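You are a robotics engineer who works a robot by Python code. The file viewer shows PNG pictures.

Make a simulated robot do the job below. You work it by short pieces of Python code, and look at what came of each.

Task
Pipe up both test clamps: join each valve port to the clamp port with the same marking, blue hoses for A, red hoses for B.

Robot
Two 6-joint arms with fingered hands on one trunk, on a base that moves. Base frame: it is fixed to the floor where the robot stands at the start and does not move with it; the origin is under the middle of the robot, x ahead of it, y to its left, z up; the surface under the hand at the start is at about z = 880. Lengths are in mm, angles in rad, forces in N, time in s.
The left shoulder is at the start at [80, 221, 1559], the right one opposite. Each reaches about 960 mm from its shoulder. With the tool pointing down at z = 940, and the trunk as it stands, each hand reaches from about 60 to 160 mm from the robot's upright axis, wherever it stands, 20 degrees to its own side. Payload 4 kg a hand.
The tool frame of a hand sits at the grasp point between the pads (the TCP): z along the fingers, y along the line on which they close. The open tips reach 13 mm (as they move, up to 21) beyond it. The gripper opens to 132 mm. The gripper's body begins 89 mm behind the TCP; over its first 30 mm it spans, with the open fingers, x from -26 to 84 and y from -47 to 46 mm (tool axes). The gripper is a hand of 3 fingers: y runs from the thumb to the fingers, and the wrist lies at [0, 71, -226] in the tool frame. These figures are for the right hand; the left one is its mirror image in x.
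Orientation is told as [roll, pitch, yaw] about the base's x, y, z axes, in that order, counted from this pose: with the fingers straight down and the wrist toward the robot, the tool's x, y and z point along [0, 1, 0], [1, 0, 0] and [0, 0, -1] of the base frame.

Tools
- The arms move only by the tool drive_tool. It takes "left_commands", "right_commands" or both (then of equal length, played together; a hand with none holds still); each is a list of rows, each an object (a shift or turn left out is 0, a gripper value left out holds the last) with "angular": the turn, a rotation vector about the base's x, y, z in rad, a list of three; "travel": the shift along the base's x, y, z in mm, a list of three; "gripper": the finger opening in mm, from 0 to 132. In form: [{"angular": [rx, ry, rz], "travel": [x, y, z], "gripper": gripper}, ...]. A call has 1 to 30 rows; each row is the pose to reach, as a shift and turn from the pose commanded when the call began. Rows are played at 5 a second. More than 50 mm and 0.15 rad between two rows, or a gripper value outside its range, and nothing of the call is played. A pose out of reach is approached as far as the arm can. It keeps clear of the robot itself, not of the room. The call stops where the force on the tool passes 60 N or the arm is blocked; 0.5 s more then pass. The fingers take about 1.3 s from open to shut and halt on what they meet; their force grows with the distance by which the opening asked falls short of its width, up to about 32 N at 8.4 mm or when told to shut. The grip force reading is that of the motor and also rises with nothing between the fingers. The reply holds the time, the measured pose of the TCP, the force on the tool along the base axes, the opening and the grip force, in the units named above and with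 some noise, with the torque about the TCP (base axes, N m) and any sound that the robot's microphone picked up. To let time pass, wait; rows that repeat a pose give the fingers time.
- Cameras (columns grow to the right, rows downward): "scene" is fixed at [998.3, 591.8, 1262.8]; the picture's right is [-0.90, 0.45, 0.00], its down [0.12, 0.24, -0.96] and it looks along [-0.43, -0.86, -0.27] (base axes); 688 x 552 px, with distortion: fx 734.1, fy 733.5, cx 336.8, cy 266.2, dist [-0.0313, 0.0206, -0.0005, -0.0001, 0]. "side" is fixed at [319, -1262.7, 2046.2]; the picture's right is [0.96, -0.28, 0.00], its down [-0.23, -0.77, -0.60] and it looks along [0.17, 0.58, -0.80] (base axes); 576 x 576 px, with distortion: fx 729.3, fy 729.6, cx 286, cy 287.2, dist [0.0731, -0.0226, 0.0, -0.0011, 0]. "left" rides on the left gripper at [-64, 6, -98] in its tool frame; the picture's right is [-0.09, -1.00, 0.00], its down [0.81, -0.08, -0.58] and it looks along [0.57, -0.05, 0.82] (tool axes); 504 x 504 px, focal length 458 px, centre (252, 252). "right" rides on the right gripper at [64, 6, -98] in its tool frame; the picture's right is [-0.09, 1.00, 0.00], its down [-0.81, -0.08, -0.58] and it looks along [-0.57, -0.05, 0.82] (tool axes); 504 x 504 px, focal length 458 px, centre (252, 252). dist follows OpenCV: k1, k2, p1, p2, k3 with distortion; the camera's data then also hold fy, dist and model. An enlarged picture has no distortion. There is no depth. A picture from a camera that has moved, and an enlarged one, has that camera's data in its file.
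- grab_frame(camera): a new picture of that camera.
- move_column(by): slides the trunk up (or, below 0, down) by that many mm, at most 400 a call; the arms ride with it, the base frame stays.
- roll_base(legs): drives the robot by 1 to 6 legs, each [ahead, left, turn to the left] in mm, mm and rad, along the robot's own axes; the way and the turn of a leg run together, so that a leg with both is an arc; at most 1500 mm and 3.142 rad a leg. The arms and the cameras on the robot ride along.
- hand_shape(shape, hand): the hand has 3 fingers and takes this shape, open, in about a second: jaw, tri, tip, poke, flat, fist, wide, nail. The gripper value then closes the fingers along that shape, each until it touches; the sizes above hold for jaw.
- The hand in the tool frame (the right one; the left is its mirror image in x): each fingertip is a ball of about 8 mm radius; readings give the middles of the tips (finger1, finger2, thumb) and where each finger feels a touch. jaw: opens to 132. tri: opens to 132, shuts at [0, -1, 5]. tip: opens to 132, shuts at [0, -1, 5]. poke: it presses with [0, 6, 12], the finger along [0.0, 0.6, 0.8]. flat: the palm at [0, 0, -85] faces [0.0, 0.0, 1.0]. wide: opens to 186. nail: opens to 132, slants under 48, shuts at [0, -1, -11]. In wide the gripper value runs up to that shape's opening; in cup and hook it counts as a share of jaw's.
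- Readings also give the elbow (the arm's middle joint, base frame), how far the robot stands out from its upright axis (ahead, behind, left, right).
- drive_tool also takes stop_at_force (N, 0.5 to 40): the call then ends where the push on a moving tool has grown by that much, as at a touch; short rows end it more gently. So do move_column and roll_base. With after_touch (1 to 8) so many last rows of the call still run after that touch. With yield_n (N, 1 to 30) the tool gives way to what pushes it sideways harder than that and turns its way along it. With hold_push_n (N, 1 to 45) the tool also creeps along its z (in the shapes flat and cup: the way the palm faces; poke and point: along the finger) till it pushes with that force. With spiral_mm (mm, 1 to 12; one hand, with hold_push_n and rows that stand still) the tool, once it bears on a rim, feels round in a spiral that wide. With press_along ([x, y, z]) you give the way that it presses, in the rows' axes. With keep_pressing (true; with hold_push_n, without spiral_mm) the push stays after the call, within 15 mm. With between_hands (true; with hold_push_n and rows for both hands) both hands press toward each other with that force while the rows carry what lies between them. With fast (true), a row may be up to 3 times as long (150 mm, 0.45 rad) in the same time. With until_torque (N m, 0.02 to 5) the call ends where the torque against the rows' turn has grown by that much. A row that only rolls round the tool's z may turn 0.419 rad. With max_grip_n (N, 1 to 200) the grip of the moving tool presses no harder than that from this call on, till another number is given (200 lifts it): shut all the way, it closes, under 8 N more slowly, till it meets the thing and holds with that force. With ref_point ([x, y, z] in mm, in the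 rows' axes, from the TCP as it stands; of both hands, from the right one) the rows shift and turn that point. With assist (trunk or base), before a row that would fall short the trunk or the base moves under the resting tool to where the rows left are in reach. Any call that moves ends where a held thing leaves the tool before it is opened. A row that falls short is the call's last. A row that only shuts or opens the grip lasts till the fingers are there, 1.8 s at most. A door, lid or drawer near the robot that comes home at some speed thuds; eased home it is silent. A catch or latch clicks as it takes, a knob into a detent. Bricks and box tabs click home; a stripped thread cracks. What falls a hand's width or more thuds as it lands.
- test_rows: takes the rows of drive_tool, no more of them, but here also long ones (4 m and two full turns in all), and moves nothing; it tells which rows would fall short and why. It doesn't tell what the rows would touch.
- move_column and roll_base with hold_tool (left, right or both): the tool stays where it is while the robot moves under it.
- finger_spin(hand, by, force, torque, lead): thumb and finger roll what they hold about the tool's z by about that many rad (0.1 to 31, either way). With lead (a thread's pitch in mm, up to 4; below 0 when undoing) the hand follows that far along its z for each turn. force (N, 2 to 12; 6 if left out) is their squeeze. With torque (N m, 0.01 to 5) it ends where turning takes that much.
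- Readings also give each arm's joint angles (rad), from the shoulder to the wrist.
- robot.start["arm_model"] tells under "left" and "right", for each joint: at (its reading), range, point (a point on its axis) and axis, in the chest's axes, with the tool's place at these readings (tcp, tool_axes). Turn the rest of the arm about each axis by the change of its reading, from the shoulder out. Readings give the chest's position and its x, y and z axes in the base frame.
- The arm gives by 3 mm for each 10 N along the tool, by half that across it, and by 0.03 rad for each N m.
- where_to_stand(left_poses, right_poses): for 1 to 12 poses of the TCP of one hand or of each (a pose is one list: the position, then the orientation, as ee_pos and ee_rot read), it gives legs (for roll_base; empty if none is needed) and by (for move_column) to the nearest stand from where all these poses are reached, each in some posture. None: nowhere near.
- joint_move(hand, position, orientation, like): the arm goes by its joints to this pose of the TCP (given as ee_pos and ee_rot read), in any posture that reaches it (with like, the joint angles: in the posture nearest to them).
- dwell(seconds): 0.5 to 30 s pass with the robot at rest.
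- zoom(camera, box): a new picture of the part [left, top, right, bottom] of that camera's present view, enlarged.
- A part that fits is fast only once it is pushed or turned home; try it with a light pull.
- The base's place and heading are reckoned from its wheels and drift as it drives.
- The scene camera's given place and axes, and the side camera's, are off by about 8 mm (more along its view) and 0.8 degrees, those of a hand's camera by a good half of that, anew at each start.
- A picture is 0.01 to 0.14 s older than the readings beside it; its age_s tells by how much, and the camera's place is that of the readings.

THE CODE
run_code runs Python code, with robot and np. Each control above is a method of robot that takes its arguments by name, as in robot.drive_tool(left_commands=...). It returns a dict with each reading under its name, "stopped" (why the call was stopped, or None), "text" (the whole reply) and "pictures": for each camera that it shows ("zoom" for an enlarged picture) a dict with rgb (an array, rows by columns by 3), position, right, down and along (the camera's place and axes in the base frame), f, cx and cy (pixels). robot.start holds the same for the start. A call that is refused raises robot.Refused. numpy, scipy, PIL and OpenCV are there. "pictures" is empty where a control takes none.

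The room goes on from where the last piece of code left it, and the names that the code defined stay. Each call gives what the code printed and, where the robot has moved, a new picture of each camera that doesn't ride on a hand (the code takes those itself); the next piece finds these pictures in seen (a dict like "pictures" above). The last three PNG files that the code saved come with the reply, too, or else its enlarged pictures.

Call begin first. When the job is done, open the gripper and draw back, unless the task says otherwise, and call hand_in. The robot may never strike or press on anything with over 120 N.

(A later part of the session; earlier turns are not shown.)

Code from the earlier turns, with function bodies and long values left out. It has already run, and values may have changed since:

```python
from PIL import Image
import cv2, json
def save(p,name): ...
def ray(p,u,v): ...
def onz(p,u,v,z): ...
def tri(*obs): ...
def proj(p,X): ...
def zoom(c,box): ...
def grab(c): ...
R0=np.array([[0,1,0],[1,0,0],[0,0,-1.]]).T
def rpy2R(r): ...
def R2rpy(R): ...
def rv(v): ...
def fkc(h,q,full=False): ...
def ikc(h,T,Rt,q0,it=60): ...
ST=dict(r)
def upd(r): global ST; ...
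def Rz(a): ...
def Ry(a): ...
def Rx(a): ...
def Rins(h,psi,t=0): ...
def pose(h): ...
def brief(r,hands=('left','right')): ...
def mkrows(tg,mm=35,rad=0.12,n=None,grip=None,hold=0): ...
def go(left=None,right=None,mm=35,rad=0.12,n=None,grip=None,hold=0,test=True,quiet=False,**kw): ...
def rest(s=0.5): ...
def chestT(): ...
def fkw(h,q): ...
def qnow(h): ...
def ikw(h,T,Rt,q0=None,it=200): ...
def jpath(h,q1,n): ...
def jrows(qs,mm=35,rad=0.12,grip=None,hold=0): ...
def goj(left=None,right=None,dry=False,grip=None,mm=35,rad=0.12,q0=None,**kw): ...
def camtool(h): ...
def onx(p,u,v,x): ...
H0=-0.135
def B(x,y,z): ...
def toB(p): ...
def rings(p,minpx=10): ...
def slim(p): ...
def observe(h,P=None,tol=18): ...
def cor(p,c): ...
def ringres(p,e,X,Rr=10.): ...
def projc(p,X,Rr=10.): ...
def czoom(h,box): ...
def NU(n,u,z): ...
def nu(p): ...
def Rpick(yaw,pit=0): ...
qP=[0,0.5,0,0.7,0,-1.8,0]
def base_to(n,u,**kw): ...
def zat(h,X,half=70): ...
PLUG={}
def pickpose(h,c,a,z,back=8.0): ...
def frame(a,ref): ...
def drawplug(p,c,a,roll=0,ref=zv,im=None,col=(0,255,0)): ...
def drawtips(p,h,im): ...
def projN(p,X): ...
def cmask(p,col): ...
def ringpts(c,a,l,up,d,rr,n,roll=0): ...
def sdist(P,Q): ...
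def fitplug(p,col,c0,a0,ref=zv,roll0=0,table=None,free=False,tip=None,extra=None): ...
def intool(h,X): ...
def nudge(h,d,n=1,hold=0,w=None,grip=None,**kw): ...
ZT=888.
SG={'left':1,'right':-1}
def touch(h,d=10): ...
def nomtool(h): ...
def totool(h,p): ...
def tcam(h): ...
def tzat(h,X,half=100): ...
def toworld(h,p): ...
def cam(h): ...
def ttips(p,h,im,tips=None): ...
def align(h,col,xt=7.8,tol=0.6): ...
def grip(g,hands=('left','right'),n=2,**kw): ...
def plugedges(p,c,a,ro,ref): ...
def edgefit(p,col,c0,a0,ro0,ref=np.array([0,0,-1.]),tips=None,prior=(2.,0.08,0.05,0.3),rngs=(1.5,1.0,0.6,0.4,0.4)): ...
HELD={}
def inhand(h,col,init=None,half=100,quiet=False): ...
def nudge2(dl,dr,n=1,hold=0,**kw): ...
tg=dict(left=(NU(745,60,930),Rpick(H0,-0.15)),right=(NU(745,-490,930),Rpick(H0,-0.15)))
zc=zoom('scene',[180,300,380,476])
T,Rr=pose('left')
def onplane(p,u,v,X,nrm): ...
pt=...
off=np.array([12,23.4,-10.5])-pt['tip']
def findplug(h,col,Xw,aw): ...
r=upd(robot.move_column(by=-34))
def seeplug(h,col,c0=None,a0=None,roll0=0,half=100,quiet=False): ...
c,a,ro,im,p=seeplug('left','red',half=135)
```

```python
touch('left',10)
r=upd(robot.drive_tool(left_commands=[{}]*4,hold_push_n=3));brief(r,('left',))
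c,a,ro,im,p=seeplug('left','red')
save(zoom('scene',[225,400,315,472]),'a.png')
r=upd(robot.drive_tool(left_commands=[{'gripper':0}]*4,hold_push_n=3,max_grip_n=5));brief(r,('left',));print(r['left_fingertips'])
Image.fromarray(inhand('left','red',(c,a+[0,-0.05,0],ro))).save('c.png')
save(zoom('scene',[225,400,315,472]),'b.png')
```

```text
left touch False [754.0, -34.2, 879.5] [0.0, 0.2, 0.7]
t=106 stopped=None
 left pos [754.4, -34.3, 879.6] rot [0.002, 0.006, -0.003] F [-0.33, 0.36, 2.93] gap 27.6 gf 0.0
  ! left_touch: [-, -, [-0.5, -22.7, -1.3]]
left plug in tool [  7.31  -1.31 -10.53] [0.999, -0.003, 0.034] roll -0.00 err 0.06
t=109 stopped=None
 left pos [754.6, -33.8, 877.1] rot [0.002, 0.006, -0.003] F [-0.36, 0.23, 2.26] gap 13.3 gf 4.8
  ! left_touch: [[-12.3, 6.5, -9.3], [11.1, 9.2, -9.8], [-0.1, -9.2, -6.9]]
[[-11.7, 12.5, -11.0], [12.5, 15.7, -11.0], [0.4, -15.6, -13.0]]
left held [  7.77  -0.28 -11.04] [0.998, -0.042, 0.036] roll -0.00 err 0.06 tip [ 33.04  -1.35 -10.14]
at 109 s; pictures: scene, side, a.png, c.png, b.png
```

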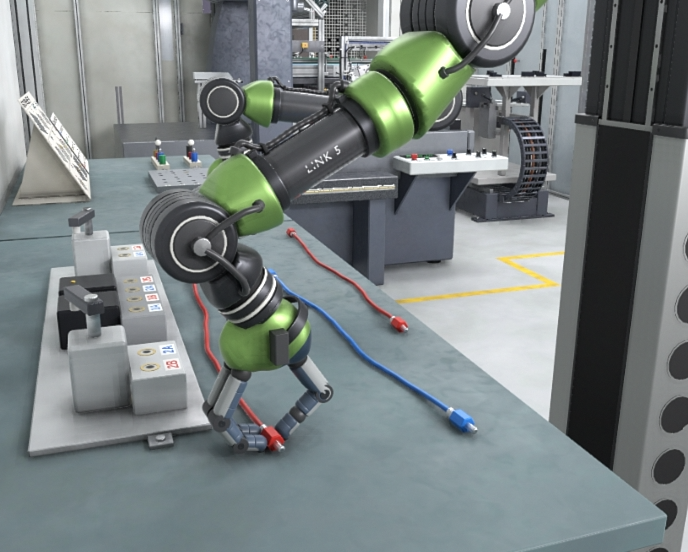

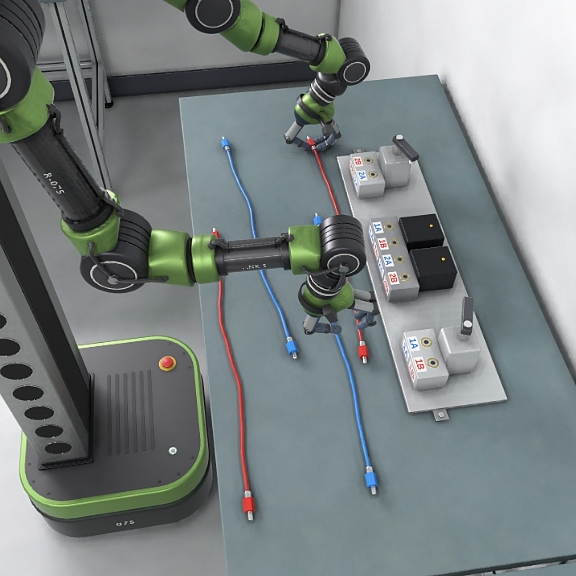

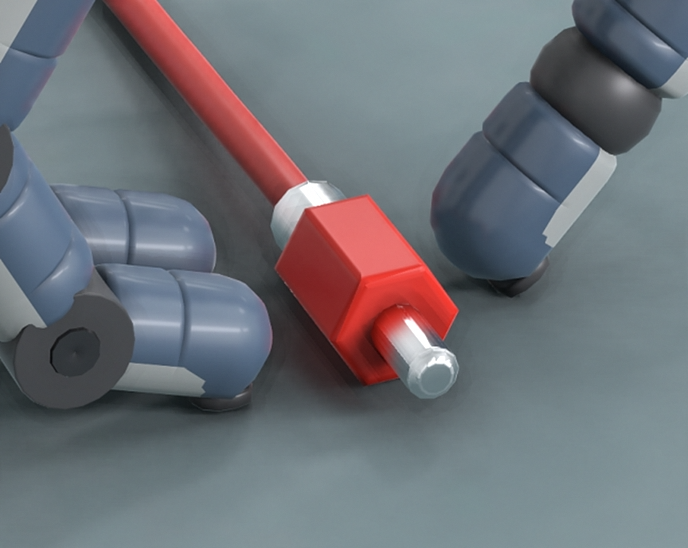

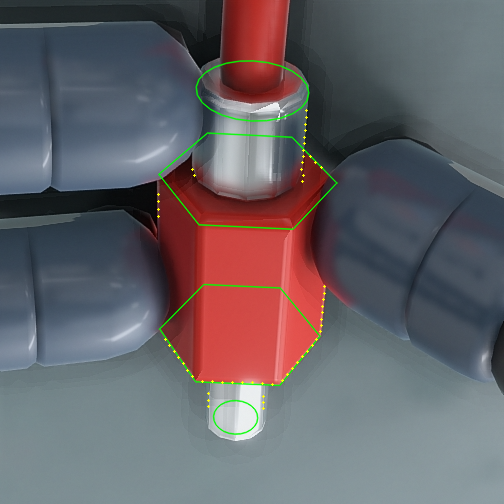

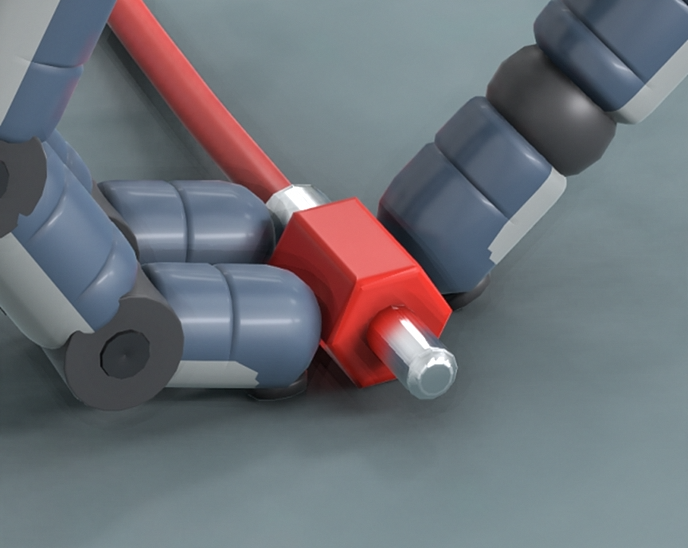

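```python
ims=[];im2=[]
r=nudge('left',[0,-2,8],n=2,hold=3);brief(r,('left',));ims.append(inhand('left','red'));im2.append(zoom('scene',[225,390,315,462])['rgb'])
for f in (10,16):
    if r['stopped']:break
    r=grip(0,('left',),n=5,max_grip_n=f);brief(r,('left',));print(r['left_fingertips']);ims.append(inhand('left','red'));im2.append(zoom('scene',[225,390,315,462])['rgb'])
    if HELD['left'][0][2]>-9.3: break
Image.fromarray(np.hstack(ims)).save('a.png');Image.fromarray(np.hstack([cv2.resize(i,(500,400)) for i in im2])).save('b.png')
```

```text
t=110 stopped=None
 left pos [752.7, -35.8, 883.8] rot [0.002, 0.004, -0.003] F [-0.08, 0.26, 0.23] gap 13.0 gf 4.9
  ! left_touch: [[-12.1, 6.2, -9.5], [11.1, 8.8, -10.5], [-0.3, -9.4, -8.8]]
left held [  7.51  -0.35 -10.87] [0.998, -0.046, 0.037] roll 0.03 err 0.06 tip [32.76 -1.52 -9.94]
t=111 stopped=None
 left pos [752.6, -35.8, 883.9] rot [0.002, 0.004, -0.003] F [-0.02, -0.2, -0.32] gap 11.2 gf 10.3
  ! left_touch: [[-12.5, 6.3, -9.5], [10.7, 8.9, -9.2], [0.2, -7.7, -10.7]]
[[-11.8, 12.4, -10.8], [11.4, 13.6, -10.0], [-0.1, -14.4, -13.1]]
left held [ 7.69 -0.38 -9.78] [0.998, -0.049, 0.048] roll 0.05 err 0.06 tip [32.93 -1.62 -8.57]
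t=112 stopped=None
 left pos [752.6, -35.8, 883.9] rot [0.002, 0.004, -0.003] F [0.01, 0.25, -0.33] gap 11.0 gf 16.0
  ! left_touch: [[-11.8, 5.6, -10.4], [11.2, 9.5, -8.0], [0.1, -6.8, -10.2]]
[[-11.8, 12.4, -10.8], [11.9, 13.5, -11.2], [-0.1, -14.4, -13.1]]
left held [ 7.82 -0.33 -9.84] [0.998, -0.049, 0.045] roll 0.04 err 0.06 tip [33.06 -1.55 -8.7 ]
at 112 s; pictures: scene, side, a.png, b.png
```

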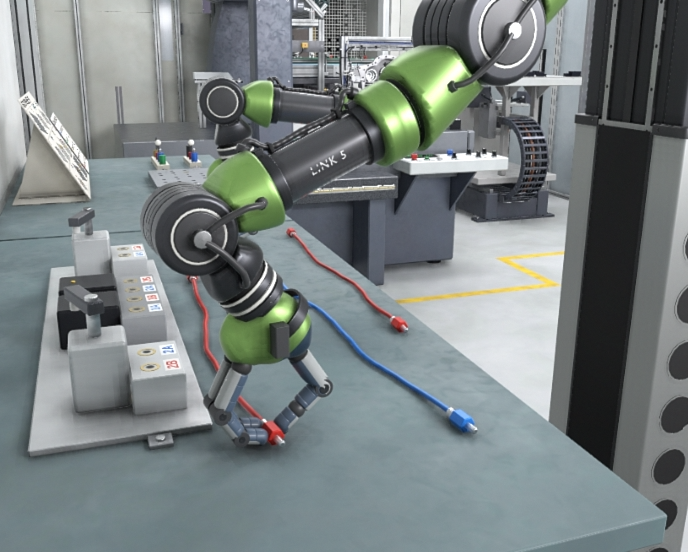

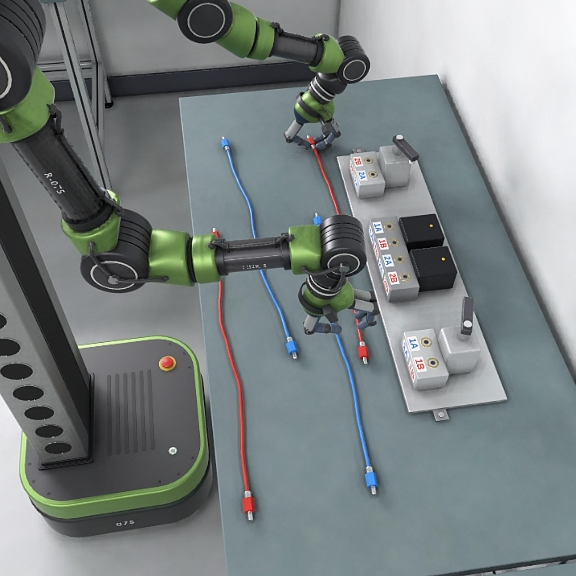

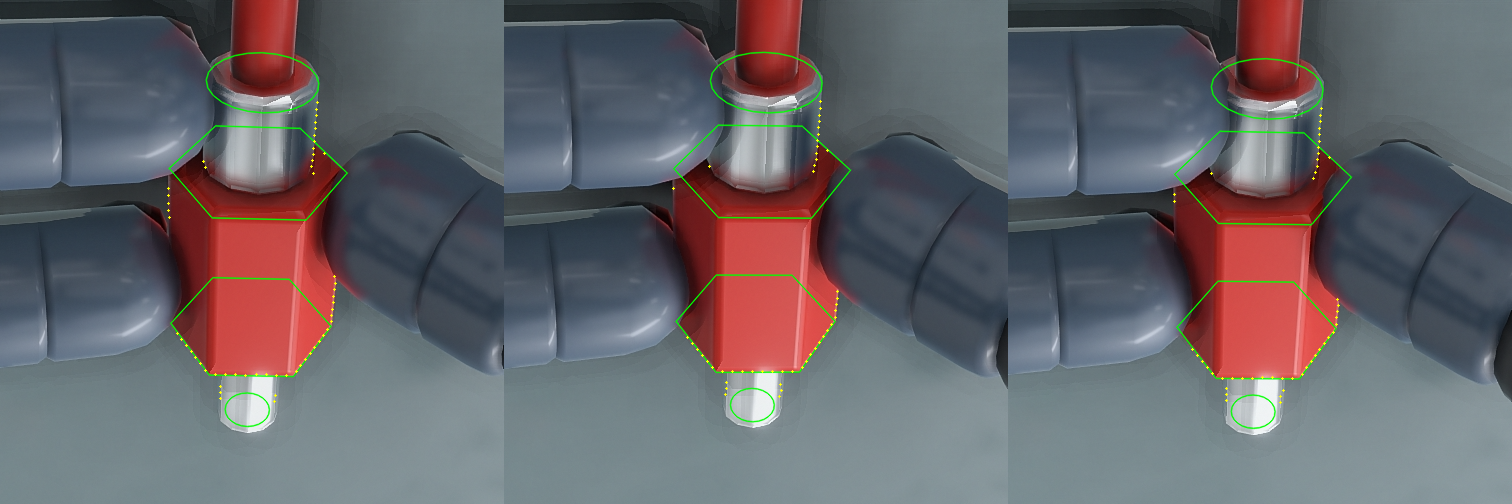

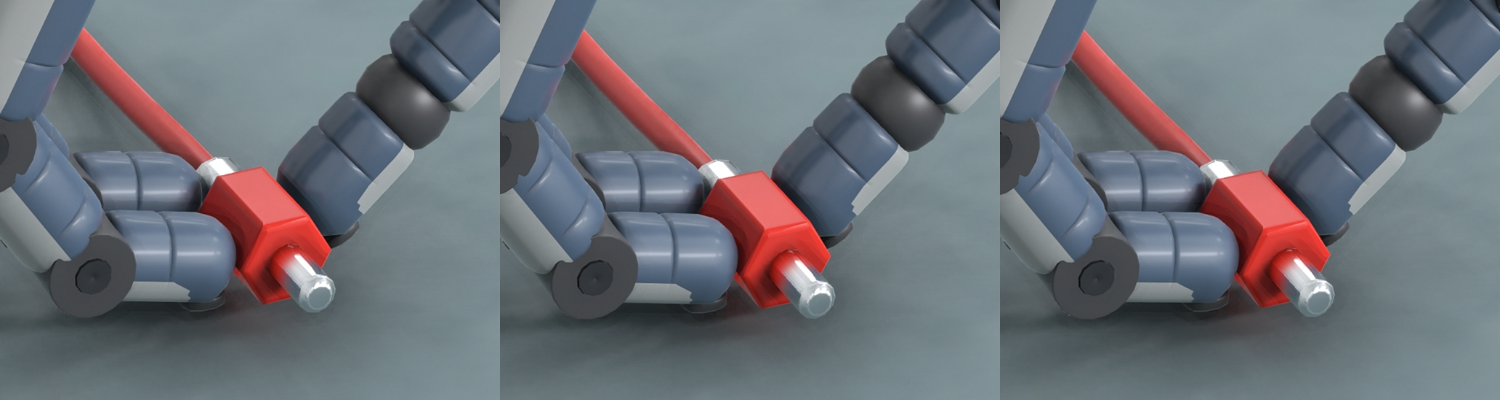

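```python
goj(right=(NU(742,-490,925),Rpick(H0,-0.2)),grip=26)
im0=findplug('right','red',*PLUG['right'])
goj(right=pickpose('right',*PLUG['right'],904),dry=True)
goj(right=pickpose('right',*PLUG['right'],904))
align('right','red');c,a,ro,im,p=seeplug('right','red',half=135)
Image.fromarray(np.hstack([im0,ttips(p,'right',im),grab('right')['rgb']])).save('a.png')
save(zoom('side',[310,280,460,430]),'b.png')
```

```text
Traceback (most recent call last):
  File "code38", line 2, in <module>
    goj(right=(NU(742,-490,925),Rpick(H0,-0.2)),grip=26)
    ~~~^^^^^^^^^^^^^^^^^^^^^^^^^^^^^^^^^^^^^^^^^^^^^^^^^
  File "code8", line 42, in goj
    if e>1: raise RuntimeError('no ik %s %s %.1f'%(h,q,e))
            ^^^^^^^^^^^^^^^^^^^^^^^^^^^^^^^^^^^^^^^^^^^^^^
RuntimeError: no ik right [ 0.12  0.35  0.    1.19 -0.06 -2.01 -0.12] 10.6
at 112 s; pictures: none, as the robot has not moved
```

```python
for n_,z_,pt_ in [(750,915,-0.2),(750,912,-0.1),(752,904,0)]: print(ikw('right',NU(n_,-492,z_),Rpick(H0,pt_))[:2])
goj(right=(NU(750,-492,916),Rpick(H0,-0.2)),grip=26)
im0=findplug('right','red',*PLUG['right'])
goj(right=pickpose('right',*PLUG['right'],902),dry=True)
Image.fromarray(np.hstack([im0,grab('right')['rgb']])).save('a.png')
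```

```text
(array([ 0.12,  0.38,  0.  ,  1.11, -0.06, -1.99, -0.12]), np.float64(0.004007334853102106))
(array([ 0.11,  0.47,  0.  ,  0.96, -0.07, -2.01, -0.12]), np.float64(5.0822666255758095))
(array([ 0.11,  0.59,  0.  ,  0.7 , -0.07, -1.99, -0.11]), np.float64(0.028163958472904562))
t=113 stopped=None
 right pos [680.2, -587.8, 914.5] rot [0.002, -0.195, -0.137] F [-0.7, 0.7, 0.5] gap 26.0 gf 0.1
  ! left_touch: [[-12.5, 6.1, -10.1], [11.0, 9.1, -9.1], [0.1, -8.7, -9.6]]
right plug [ 749.62 -502.16  887.98] [-0.066, -0.998, -0.004] err 0.06
right [ 0.12  0.59  0.    0.71 -0.04 -2.   -0.05]
[[681.0, -590.0, 905.0], [677.0, -591.0, 902.0]]
every row is in reach
right fingertips at the last pose, as now bent (base frame): [[698.0, -584.0, 914.0], [693.0, -607.0, 914.0], [653.0, -587.0, 916.0]]
at 113 s; pictures: scene, side, a.png
```

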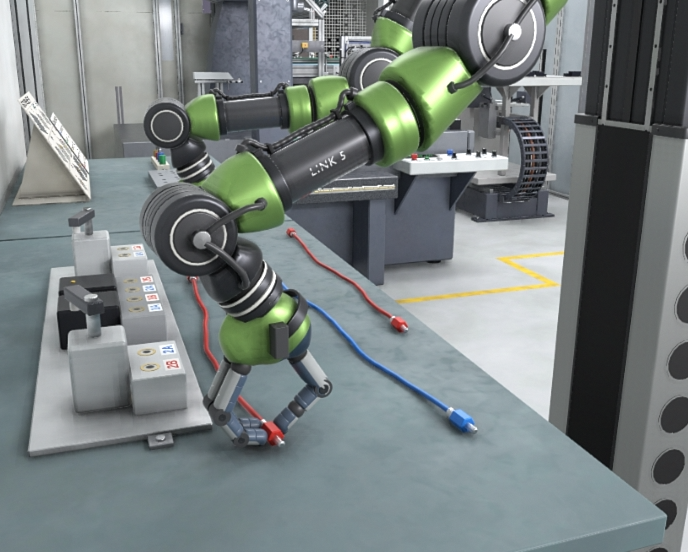

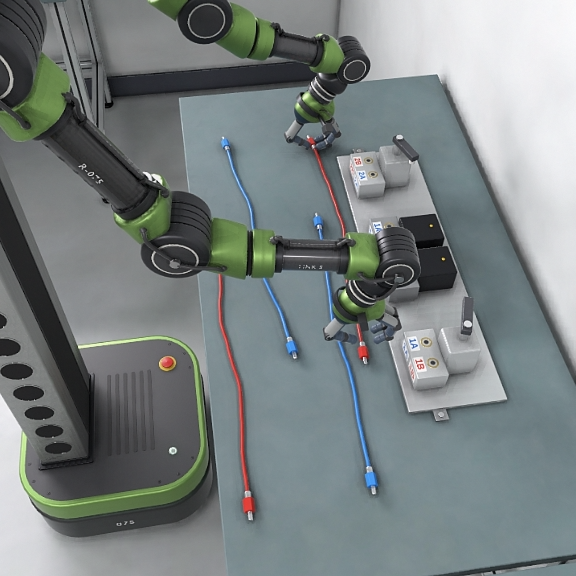

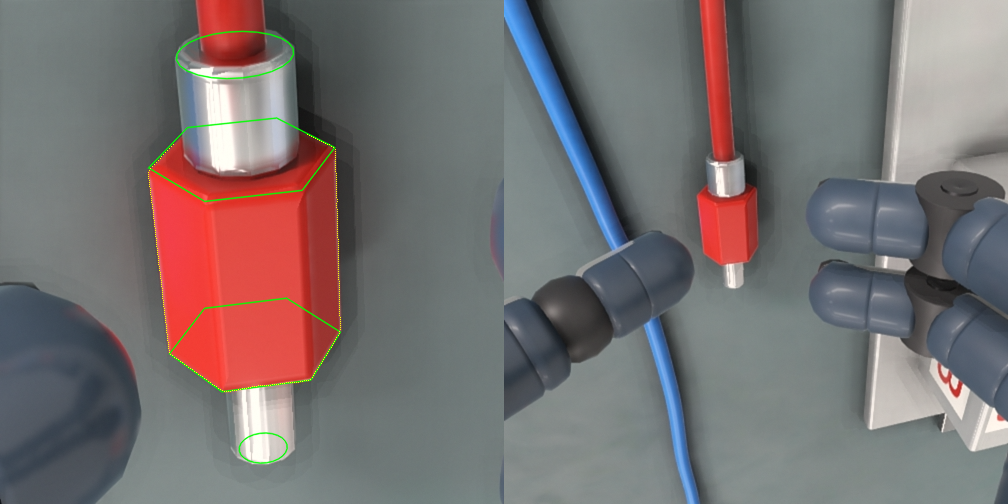

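```python
goj(right=pickpose('right',*PLUG['right'],901))
align('right','red')
r=nudge('right',[0,0,-14],n=7,stop_at_force=2);brief(r,('right',))
align('right','red')
c,a,ro,im,p=seeplug('right','red',half=135)
Image.fromarray(np.hstack([ttips(p,'right',im),grab('right')['rgb']])).save('a.png')
save(zoom('side',[320,300,440,420]),'b.png')
```

```text
t=114 stopped=None
 right pos [675.1, -591.7, 902.2] rot [-0.004, 0.004, -0.201] F [0.1, 0.1, -0.1] gap 26.0 gf 0.1
  ! left_touch: [[-11.4, 6.1, -10.3], [10.8, 8.8, -8.0], [0.1, -8.3, -10.4]]
right plug in tool [-7.62  1.14 13.35] [-0.999, -0.0, 0.034] roll 0.01 err 0.07
t=118 stopped=None
 right pos [676.5, -591.2, 888.8] rot [-0.004, 0.004, -0.201] F [1.6, -0.1, -0.1] gap 26.0 gf 0.0
  ! left_touch: [[-11.7, 6.3, -10.1], [10.9, 7.5, -8.6], [0.7, -8.2, -10.4]]
right plug in tool [-8.81 -0.97 -0.56] [-0.999, -0.001, 0.032] roll 0.01 err 0.07
right plug in tool [-8.27  1.11 -0.63] [-1.0, -0.0, 0.029] roll 0.01 err 0.06
at 118 s; pictures: scene, side, a.png, b.png
```

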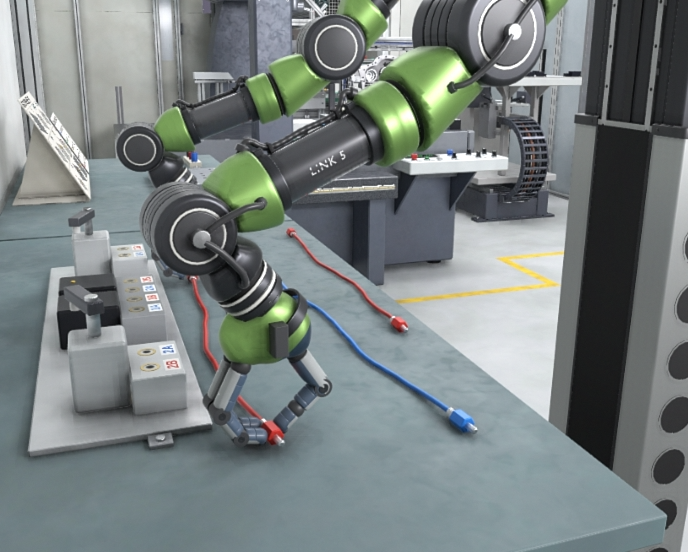

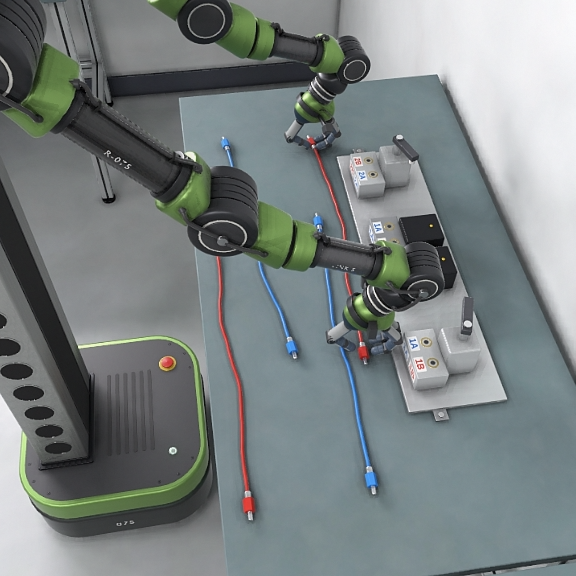

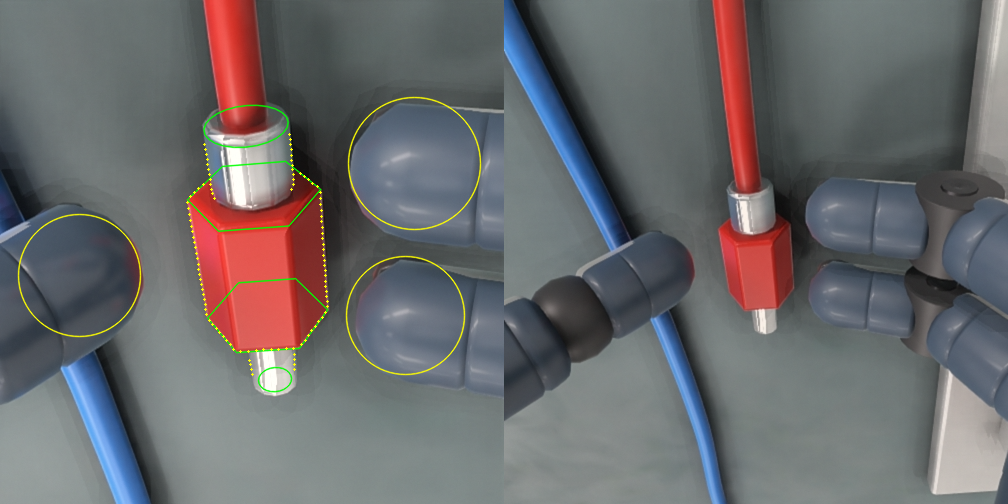

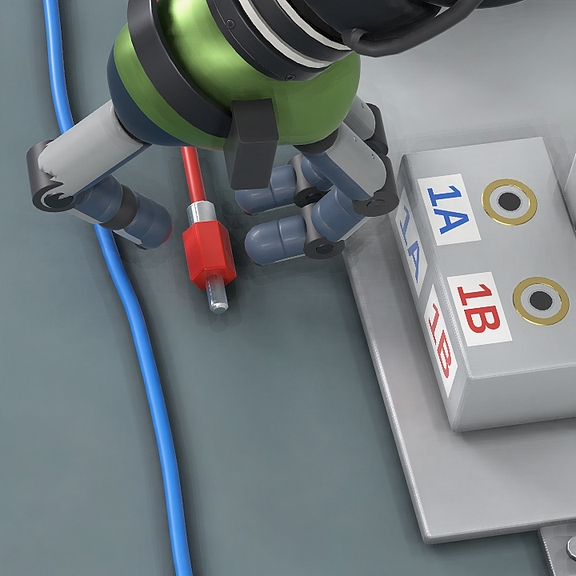

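```python
def pinch(h,col):
    touch(h,10)
    r=upd(robot.drive_tool(**{h+'_commands':[{}]*4},hold_push_n=3));brief(r,(h,))
    c,a,ro,im,p=seeplug(h,col)
    if c[2]>-9.3 or abs(c[0]*SG[h]-7.8)>1.3: print('CHECK');return [im]
    return shut(h,col,(c,a,ro))
def shut(h,col,init):
    c,a,ro=init
    r=upd(robot.drive_tool(**{h+'_commands':[{'gripper':0}]*4},hold_push_n=3,max_grip_n=5));brief(r,(h,));print(r[h+'_fingertips'])
    ims=[inhand(h,col,(c*[1,0,1],a+[0,-0.05,0],ro))]
    r=nudge(h,NU(0,-2*SG[h],8),n=2,hold=2);brief(r,(h,));ims.append(inhand(h,col))
    for f in (10,16):
        if r['stopped'] or HELD[h][0][2]>-8.8:break
        r=grip(0,(h,),n=5,max_grip_n=f);brief(r,(h,));print(r[h+'_fingertips']);im=inhand(h,col)
    return ims+[im]
Image.fromarray(np.hstack(pinch('right','red'))).save('a.png')
```

```text
right touch True [675.2, -592.6, 878.0] [-0.1, 0.5, 0.0]
t=122 stopped=None
 right pos [675.3, -592.1, 877.9] rot [-0.001, 0.007, -0.201] F [-0.68, 0.39, 2.91] gap 26.3 gf 0.1
  ! left_touch: [[-11.7, 6.2, -8.6], [11.6, 7.7, -9.8], [-0.4, -9.8, -9.8]]
  ! right_touch: [-, -, [1.0, -21.2, -1.6]]
right plug in tool [ -7.24   1.41 -11.28] [-0.999, -0.0, 0.04] roll 0.00 err 0.06
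t=124 stopped=None
 right pos [675.2, -591.8, 878.6] rot [-0.004, 0.006, -0.199] F [-0.26, -0.05, 2.71] gap 13.0 gf 4.7
  ! left_touch: [[-12.1, 6.4, -10.2], [11.0, 7.8, -9.5], [-0.2, -7.6, -9.9]]
  ! right_touch: [[12.6, 7.5, -10.7], [-11.3, 9.6, -10.5], [0.3, -10.5, -7.7]]
[[12.2, 13.4, -11.4], [-12.2, 15.5, -11.1], [0.0, -16.2, -13.4]]
right held [ -7.28  -0.06 -11.71] [-0.997, -0.066, 0.031] roll -0.00 err 0.07 tip [-32.51  -1.72 -10.94]
t=125 stopped=None
 right pos [675.1, -589.9, 884.9] rot [-0.004, 0.006, -0.199] F [-0.19, 0.0, 0.36] gap 12.9 gf 5.1
  ! left_touch: [[-12.0, 5.0, -10.6], [11.1, 8.4, -9.8], [0.3, -7.4, -9.9]]
  ! right_touch: [[12.1, 6.4, -9.7], [-10.3, 9.1, -10.2], [-0.2, -8.7, -9.2]]
right held [ -7.24  -0.2  -11.49] [-0.997, -0.07, 0.025] roll -0.01 err 0.07 tip [-32.47  -1.97 -10.87]
t=126 stopped=None
 right pos [675.1, -590.1, 884.8] rot [-0.004, 0.006, -0.199] F [-0.14, 0.08, -0.41] gap 12.0 gf 10.2
  ! left_touch: [[-11.8, 6.3, -9.8], [10.6, 8.7, -10.1], [0.2, -8.0, -10.3]]
  ! right_touch: [[11.9, 7.1, -9.8], [-10.8, 8.5, -9.9], [-0.9, -7.6, -9.7]]
[[12.4, 12.8, -12.7], [-12.7, 13.8, -10.1], [0.1, -14.0, -12.5]]
right held [ -7.27  -0.42 -10.82] [-0.996, -0.075, 0.039] roll -0.04 err 0.07 tip [-32.48  -2.31  -9.83]
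t=127 stopped=None
 right pos [675.1, -590.1, 884.8] rot [-0.004, 0.006, -0.201] F [-0.34, -0.3, -0.26] gap 11.4 gf 15.8
  ! left_touch: [[-11.9, 5.8, -9.4], [11.4, 7.5, -10.1], [0.7, -8.0, -9.8]]
  ! right_touch: [[11.9, 6.9, -9.8], [-11.2, 8.1, -9.6], [-0.2, -7.5, -10.1]]
[[11.9, 12.2, -11.8], [-12.7, 14.0, -10.9], [-0.5, -13.6, -12.5]]
right held [ -7.28  -0.15 -10.82] [-0.997, -0.073, 0.037] roll -0.04 err 0.07 tip [-32.5   -1.99  -9.87]
at 127 s; pictures: scene, side, a.png
```

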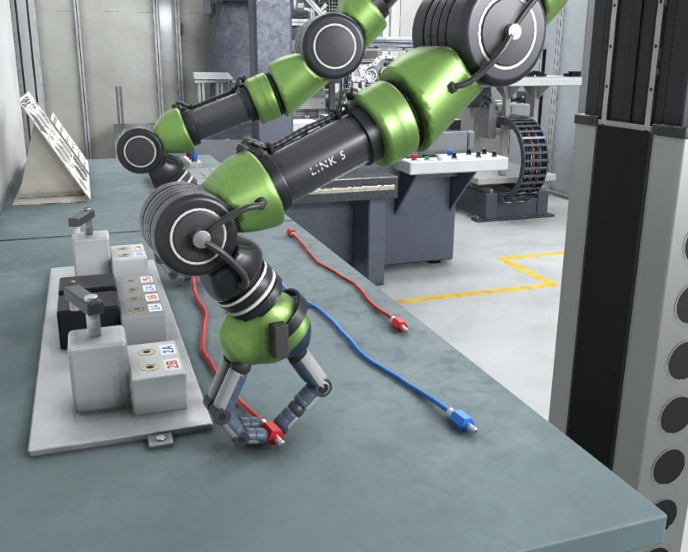

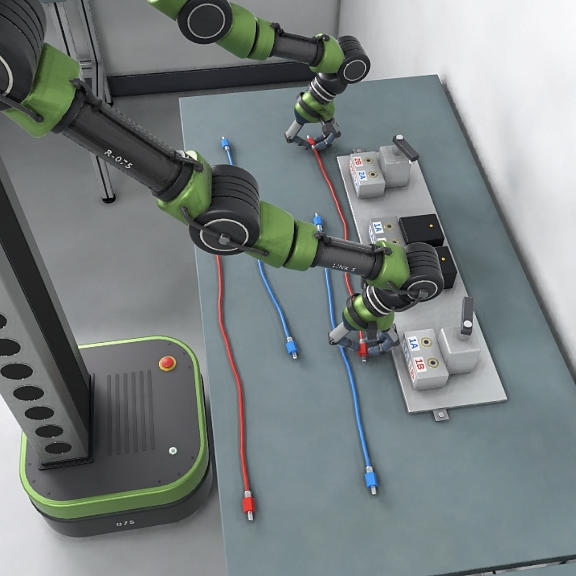

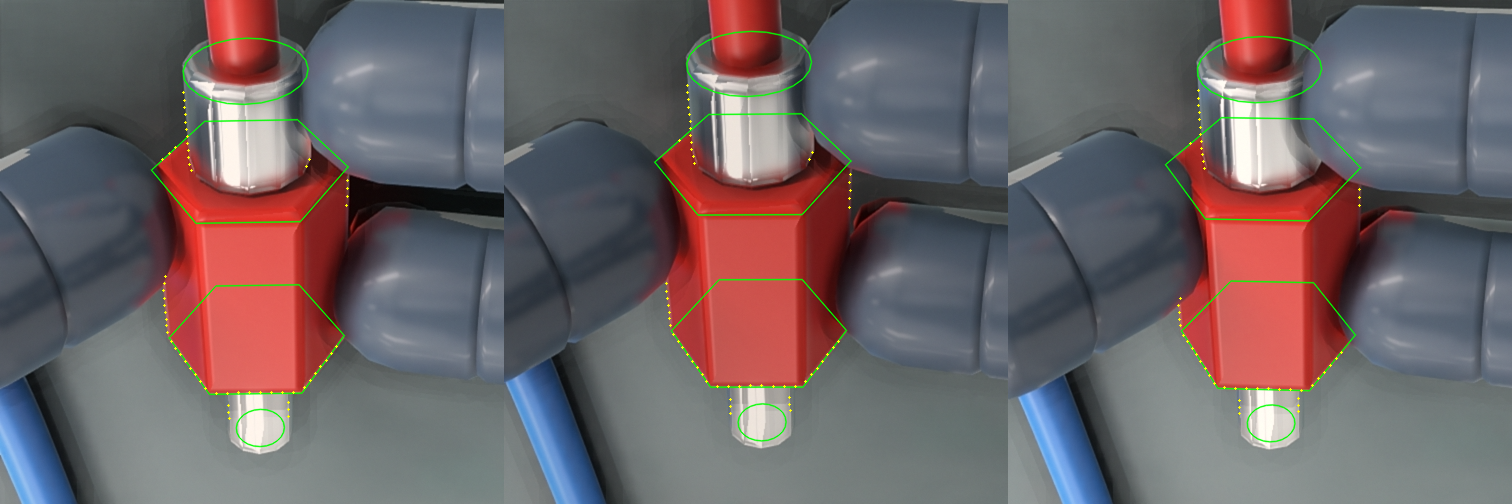

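```python
r=nudge2(NU(0,-4,8),NU(0,4,8),n=3);brief(r)
r=upd(robot.move_column(by=ST['trunk travel left (down, up)'][1]-3));brief(r)
for h in ('left','right'): inhand(h,'red')
def Rarch(h,th,ph,yaw=0): return Rz(H0+yaw)@Rx(-SG[h]*th)@Ry(-ph)@R0
def archpose(th,ph,n,uc,z,chord=None):
    if chord is None: chord=520*(np.sin(th)/th if th>1e-3 else 1)+30*np.cos(th)
    return {h:(NU(n,uc+SG[h]*chord/2,z),Rarch(h,th,ph)) for h in ('left','right')}
print(nu(pose('left')[0]),nu(pose('right')[0]))
WP=[(0.05,0.25,765,935),(0.2,0.55,765,975),(0.5,0.9,765,1020),(1.0,1.3,770,1060),(np.pi/2,np.pi/2,780,1090)]
q={h:qnow(h) for h in ('left','right')}
for th,ph,n_,z_ in WP:
    tg=archpose(th,ph,n_,-210,z_)
    for h in tg:
        q[h],e,P=ikw(h,*tg[h],q[h]);print(h,nu(tg[h][0]),q[h],round(e,1),nu(P[2]))
```

```text
t=128 stopped=stopped in row 3 (right hand): the held thing left the tool; the commanded pose is now the measured one
 left pos [753.0, -39.3, 892.4] rot [0.002, 0.004, -0.003] F [-0.9, -0.4, -0.5] gap 10.3 gf 16.4
 right pos [675.9, -586.0, 892.8] rot [-0.004, 0.006, -0.199] F [0.1, 0.2, 0.5] gap 0.0 gf 16.3
  ! left_touch: [[-11.9, 6.8, -8.8], [11.5, 7.5, -10.2], [-0.1, -7.9, -10.6]]
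  ! stopped in row 3 (right hand): the held thing left the tool; the commanded pose is now the measured one
t=129 stopped=None
 left pos [753.4, -38.5, 925.6] rot [0.002, 0.004, -0.003] F [-0.5, 0.2, -0.3] gap 10.3 gf 16.2
 right pos [676.2, -586.5, 925.9] rot [-0.004, 0.006, -0.199] F [0.0, 0.2, 0.7] gap 0.0 gf 16.3
  ! left_touch: [[-11.6, 6.4, -8.9], [10.3, 8.4, -10.1], [0.4, -7.6, -10.7]]
left held [ 7.67 -0.66 -9.87] [0.998, -0.052, 0.03] roll 0.08 err 0.07 tip [32.93 -1.99 -9.12]
right held [ -7.58  -0.03 -11.1 ] [-0.996, -0.077, 0.037] roll -0.17 err 0.05 tip [-32.79  -1.98 -10.15]
[751.73  63.25 925.6 ] [ 748.98 -490.15  925.9 ]
left [765.    64.87 935.  ] [ 0.13  0.41  0.    1.02 -0.01 -1.89 -0.15] 0.0 [ 443.71   31.13 1257.45]
right [ 765.   -484.87  935.  ] [ 0.13  0.4   0.    1.05 -0.01 -1.9  -0.13] 0.0 [ 440.92 -456.75 1254.26]
left [765.    62.97 975.  ] [ 0.22  0.2   0.    1.41  0.16 -1.8  -0.22] 0.0 [ 369.56   31.31 1225.79]
right [ 765.   -482.97  975.  ] [ 0.21  0.19  0.    1.43  0.17 -1.81 -0.2 ] 0.0 [ 366.9  -457.4  1224.05]
left [ 765.     52.47 1020.  ] [ 0.35  0.03  0.    1.6   0.54 -1.6  -0.28] 0.0 [ 307.57   24.25 1212.04]
right [ 765.   -472.47 1020.  ] [ 0.35  0.02  0.    1.62  0.53 -1.6  -0.27] 0.0 [ 304.23 -450.25 1211.21]
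left [ 770.     16.89 1060.  ] [ 0.36 -0.12  0.    1.58  1.12 -1.24 -0.31] 0.1 [ 254.78    4.34 1208.61]
right [ 770.   -436.89 1060.  ] [ 0.35 -0.13  0.    1.59  1.12 -1.22 -0.3 ] 0.1 [ 251.19 -431.22 1208.77]
left [ 780.    -44.48 1090.  ] [ 0.06 -0.19  0.    1.52  1.81 -0.79 -0.33] 0.0 [ 228.12    4.24 1209.91]
right [ 780.   -375.52 1090.  ] [ 0.04 -0.2   0.    1.53  1.82 -0.77 -0.34] 0.0 [ 226.45 -433.95 1210.3 ]
at 129 s; pictures: scene, side, 314_zoom.png, 315_zoom.png
```

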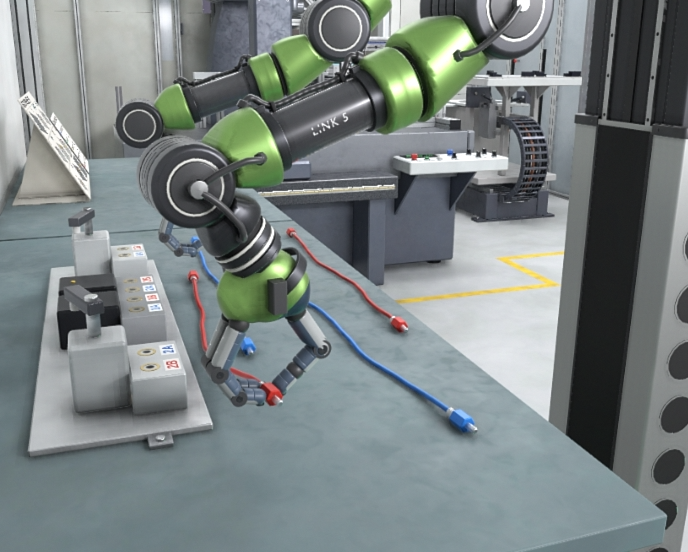

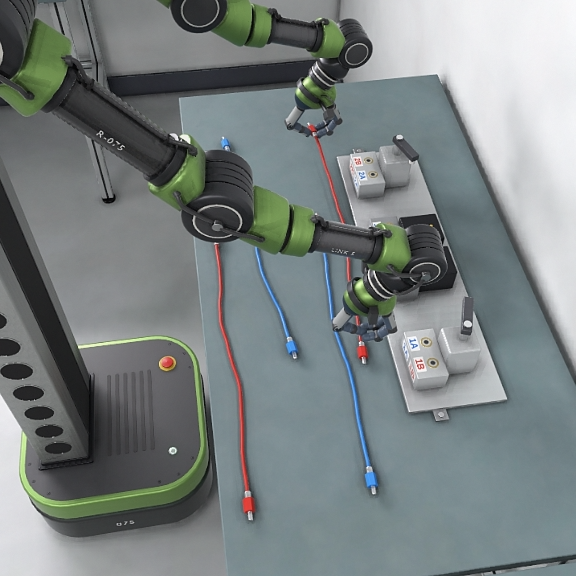

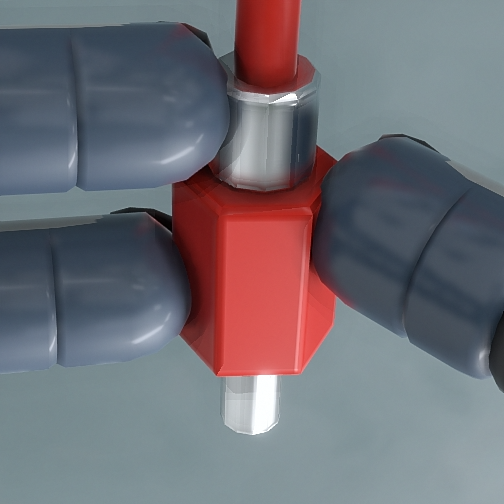

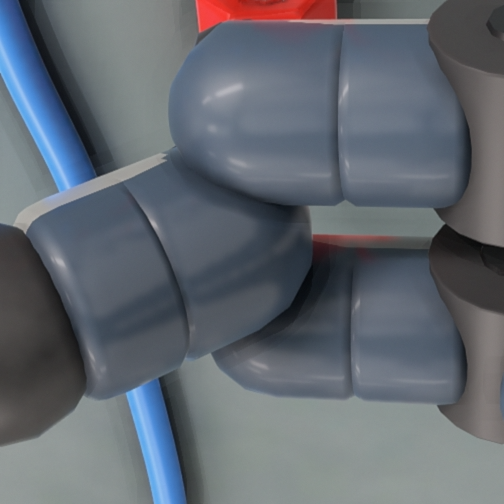

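```python
r=grip(0,('left',),n=4,max_grip_n=6);brief(r,('left',));print(r['left_fingertips']);im0=inhand('left','red')
HELD.pop('right',None)
r=grip(27,('right',),n=4);brief(r,('right',))
im1=findplug('right','red',*PLUG['right'])
Image.fromarray(np.hstack([im0,im1,grab('right')['rgb']])).save('a.png')
```

```text
t=130 stopped=None
 left pos [753.9, -38.7, 925.8] rot [0.002, 0.004, -0.003] F [-0.21, -0.06, -0.1] gap 11.0 gf 6.6
  ! left_touch: [[-12.1, 6.0, -9.2], [10.4, 7.5, -8.7], [0.7, -7.7, -8.9]]
[[-11.8, 12.1, -11.0], [12.0, 14.0, -9.3], [0.5, -14.0, -11.9]]
left held [ 7.62 -0.5  -9.42] [0.998, -0.051, 0.037] roll 0.07 err 0.07 tip [32.87 -1.78 -8.48]
t=132 stopped=None
 right pos [674.7, -585.2, 927.4] rot [-0.004, 0.006, -0.201] F [-0.11, 0.0, -0.04] gap 26.3 gf 0.1
  ! left_touch: [[-12.7, 6.1, -9.0], [11.1, 7.6, -8.7], [-0.4, -7.4, -9.5]]
right plug [ 746.82 -502.08  888.67] [-0.089, -0.996, -0.004] err 0.06
at 132 s; pictures: scene, side, a.png
```

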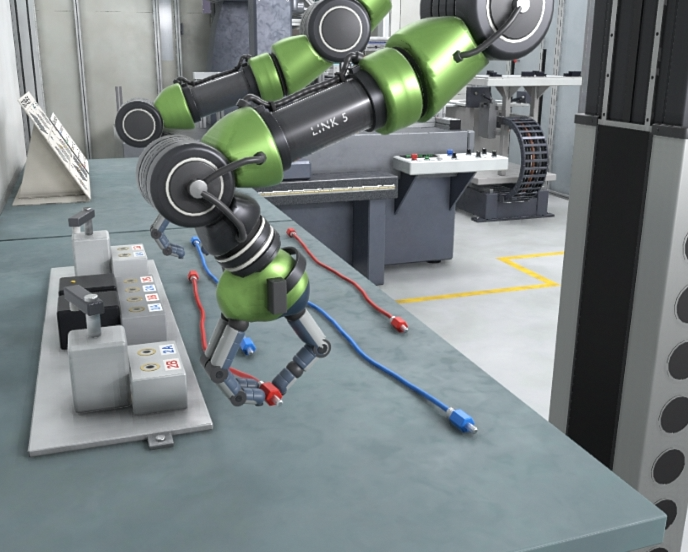

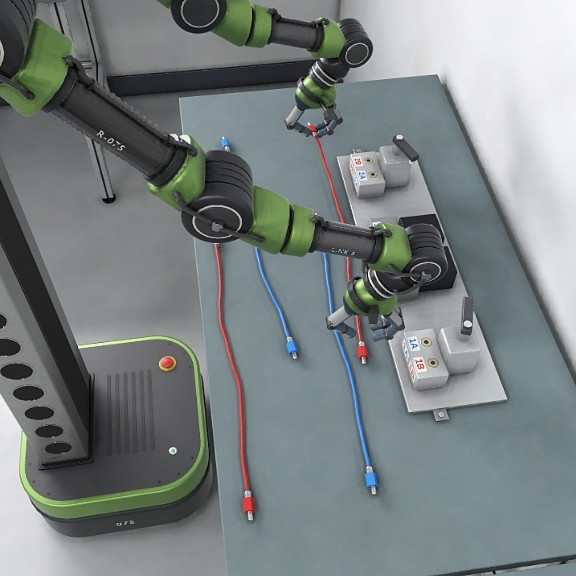

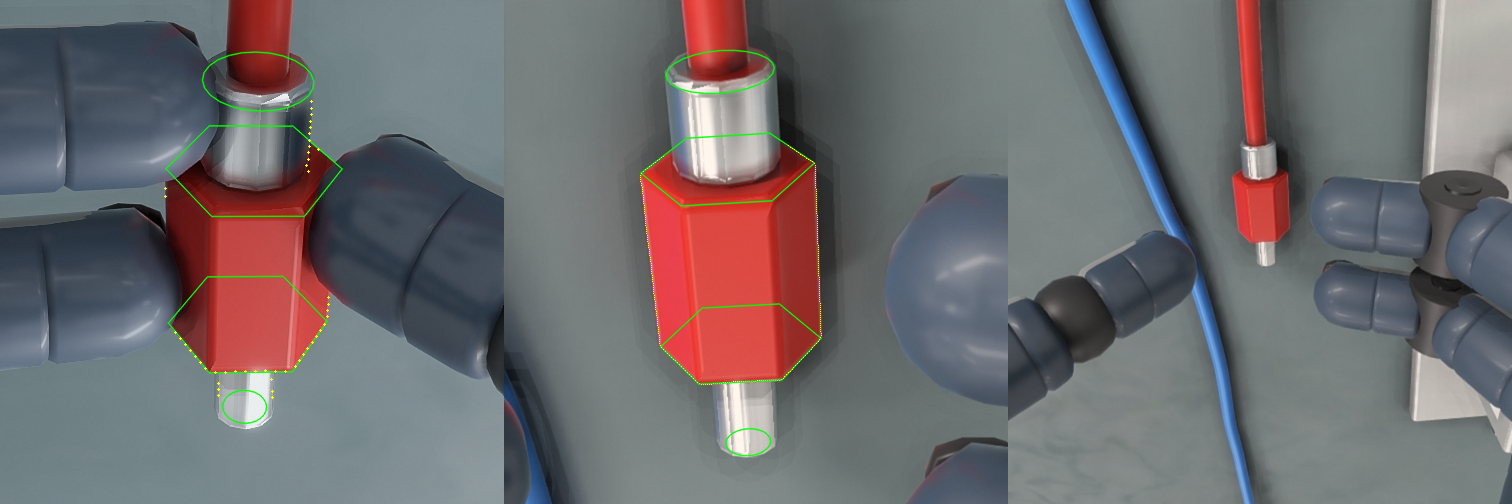

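```python
goj(right=pickpose('right',*PLUG['right'],925))
r=upd(robot.move_column(by=-33));brief(r)
align('right','red',xt=8.0)
r=nudge('right',[0,0,-8],n=5,stop_at_force=2);align('right','red',xt=8.0,tol=0.9)
touch('right',10)
for f in (3,8,14):
    r=upd(robot.drive_tool(right_commands=[{}]*5,hold_push_n=f));brief(r,('right',));print(r['right_fingertips'])
    c,a,ro,im,p=seeplug('right','red')
r=upd(robot.drive_tool(right_commands=[{}]*4,hold_push_n=3))
save(zoom('side',[330,315,400,385]),'b.png')
```

```text
t=132 stopped=None
 right pos [675.8, -591.1, 924.3] rot [-0.001, 0.008, -0.227] F [-0.1, 0.2, -0.6] gap 26.3 gf 0.0
  ! left_touch: [[-11.9, 6.7, -8.8], [10.7, 8.1, -8.1], [-0.5, -7.4, -8.7]]
t=134 stopped=None
 left pos [753.7, -39.8, 892.8] rot [0.002, 0.004, -0.003] F [-0.1, -0.4, -0.2] gap 10.4 gf 6.0
 right pos [674.5, -591.4, 891.0] rot [-0.004, 0.006, -0.225] F [0.5, 0.8, -0.2] gap 26.3 gf 0.1
  ! left_touch: [[-12.1, 6.4, -8.9], [10.9, 8.2, -9.0], [-0.4, -8.2, -8.9]]
right plug in tool [-10.56  -0.02   2.19] [-0.999, 0.001, 0.035] roll -0.00 err 0.07
right plug in tool [-7.41 -0.19 -5.79] [-0.999, -0.003, 0.035] roll -0.00 err 0.06
right touch True [675.8, -593.1, 879.0] [-0.3, 0.1, 0.4]
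t=139 stopped=None
 right pos [677.5, -592.4, 879.0] rot [-0.005, 0.01, -0.226] F [-0.84, -0.02, 2.89] gap 27.0 gf 0.0
  ! left_touch: [[-11.5, 6.0, -9.0], [11.3, 8.2, -9.0], [-0.2, -7.7, -9.2]]
  ! right_touch: [-, -, [1.2, -21.0, -0.6]]
[[11.9, 21.2, -9.5], [-12.5, 22.9, -10.6], [0.7, -22.8, -12.2]]
right plug in tool [ -8.34  -1.32 -11.46] [-0.999, -0.003, 0.038] roll -0.00 err 0.06
t=140 stopped=None
 right pos [677.5, -592.1, 876.6] rot [-0.004, 0.01, -0.226] F [-0.4, 0.57, 6.04] gap 27.7 gf 0.0
  ! left_touch: [[-11.7, 5.7, -8.8], [11.4, 8.1, -8.4], [0.8, -8.1, -9.7]]
  ! right_touch: [[13.0, 15.9, -3.8], -, [0.4, -20.9, -1.2]]
[[12.3, 21.3, -11.1], [-12.5, 22.9, -10.6], [0.5, -22.0, -14.2]]
right plug in tool [ -8.3   -1.03 -12.39] [-0.999, -0.002, 0.045] roll -0.00 err 0.06
t=142 stopped=None
 right pos [677.4, -592.2, 878.4] rot [-0.003, 0.016, -0.228] F [-1.19, 0.27, 12.65] gap 27.1 gf 0.1
  ! left_touch: [[-12.0, 5.9, -9.8], [10.6, 8.2, -9.4], [0.0, -8.3, -8.9]]
  ! right_touch: [-, -, [1.5, -21.4, -2.3]]
[[12.3, 21.3, -11.1], [-12.5, 22.9, -10.6], [-0.4, -22.9, -12.2]]
right plug in tool [ -8.34  -1.6  -11.99] [-0.999, -0.002, 0.041] roll -0.00 err 0.06
at 143 s; pictures: scene, side, b.png
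```

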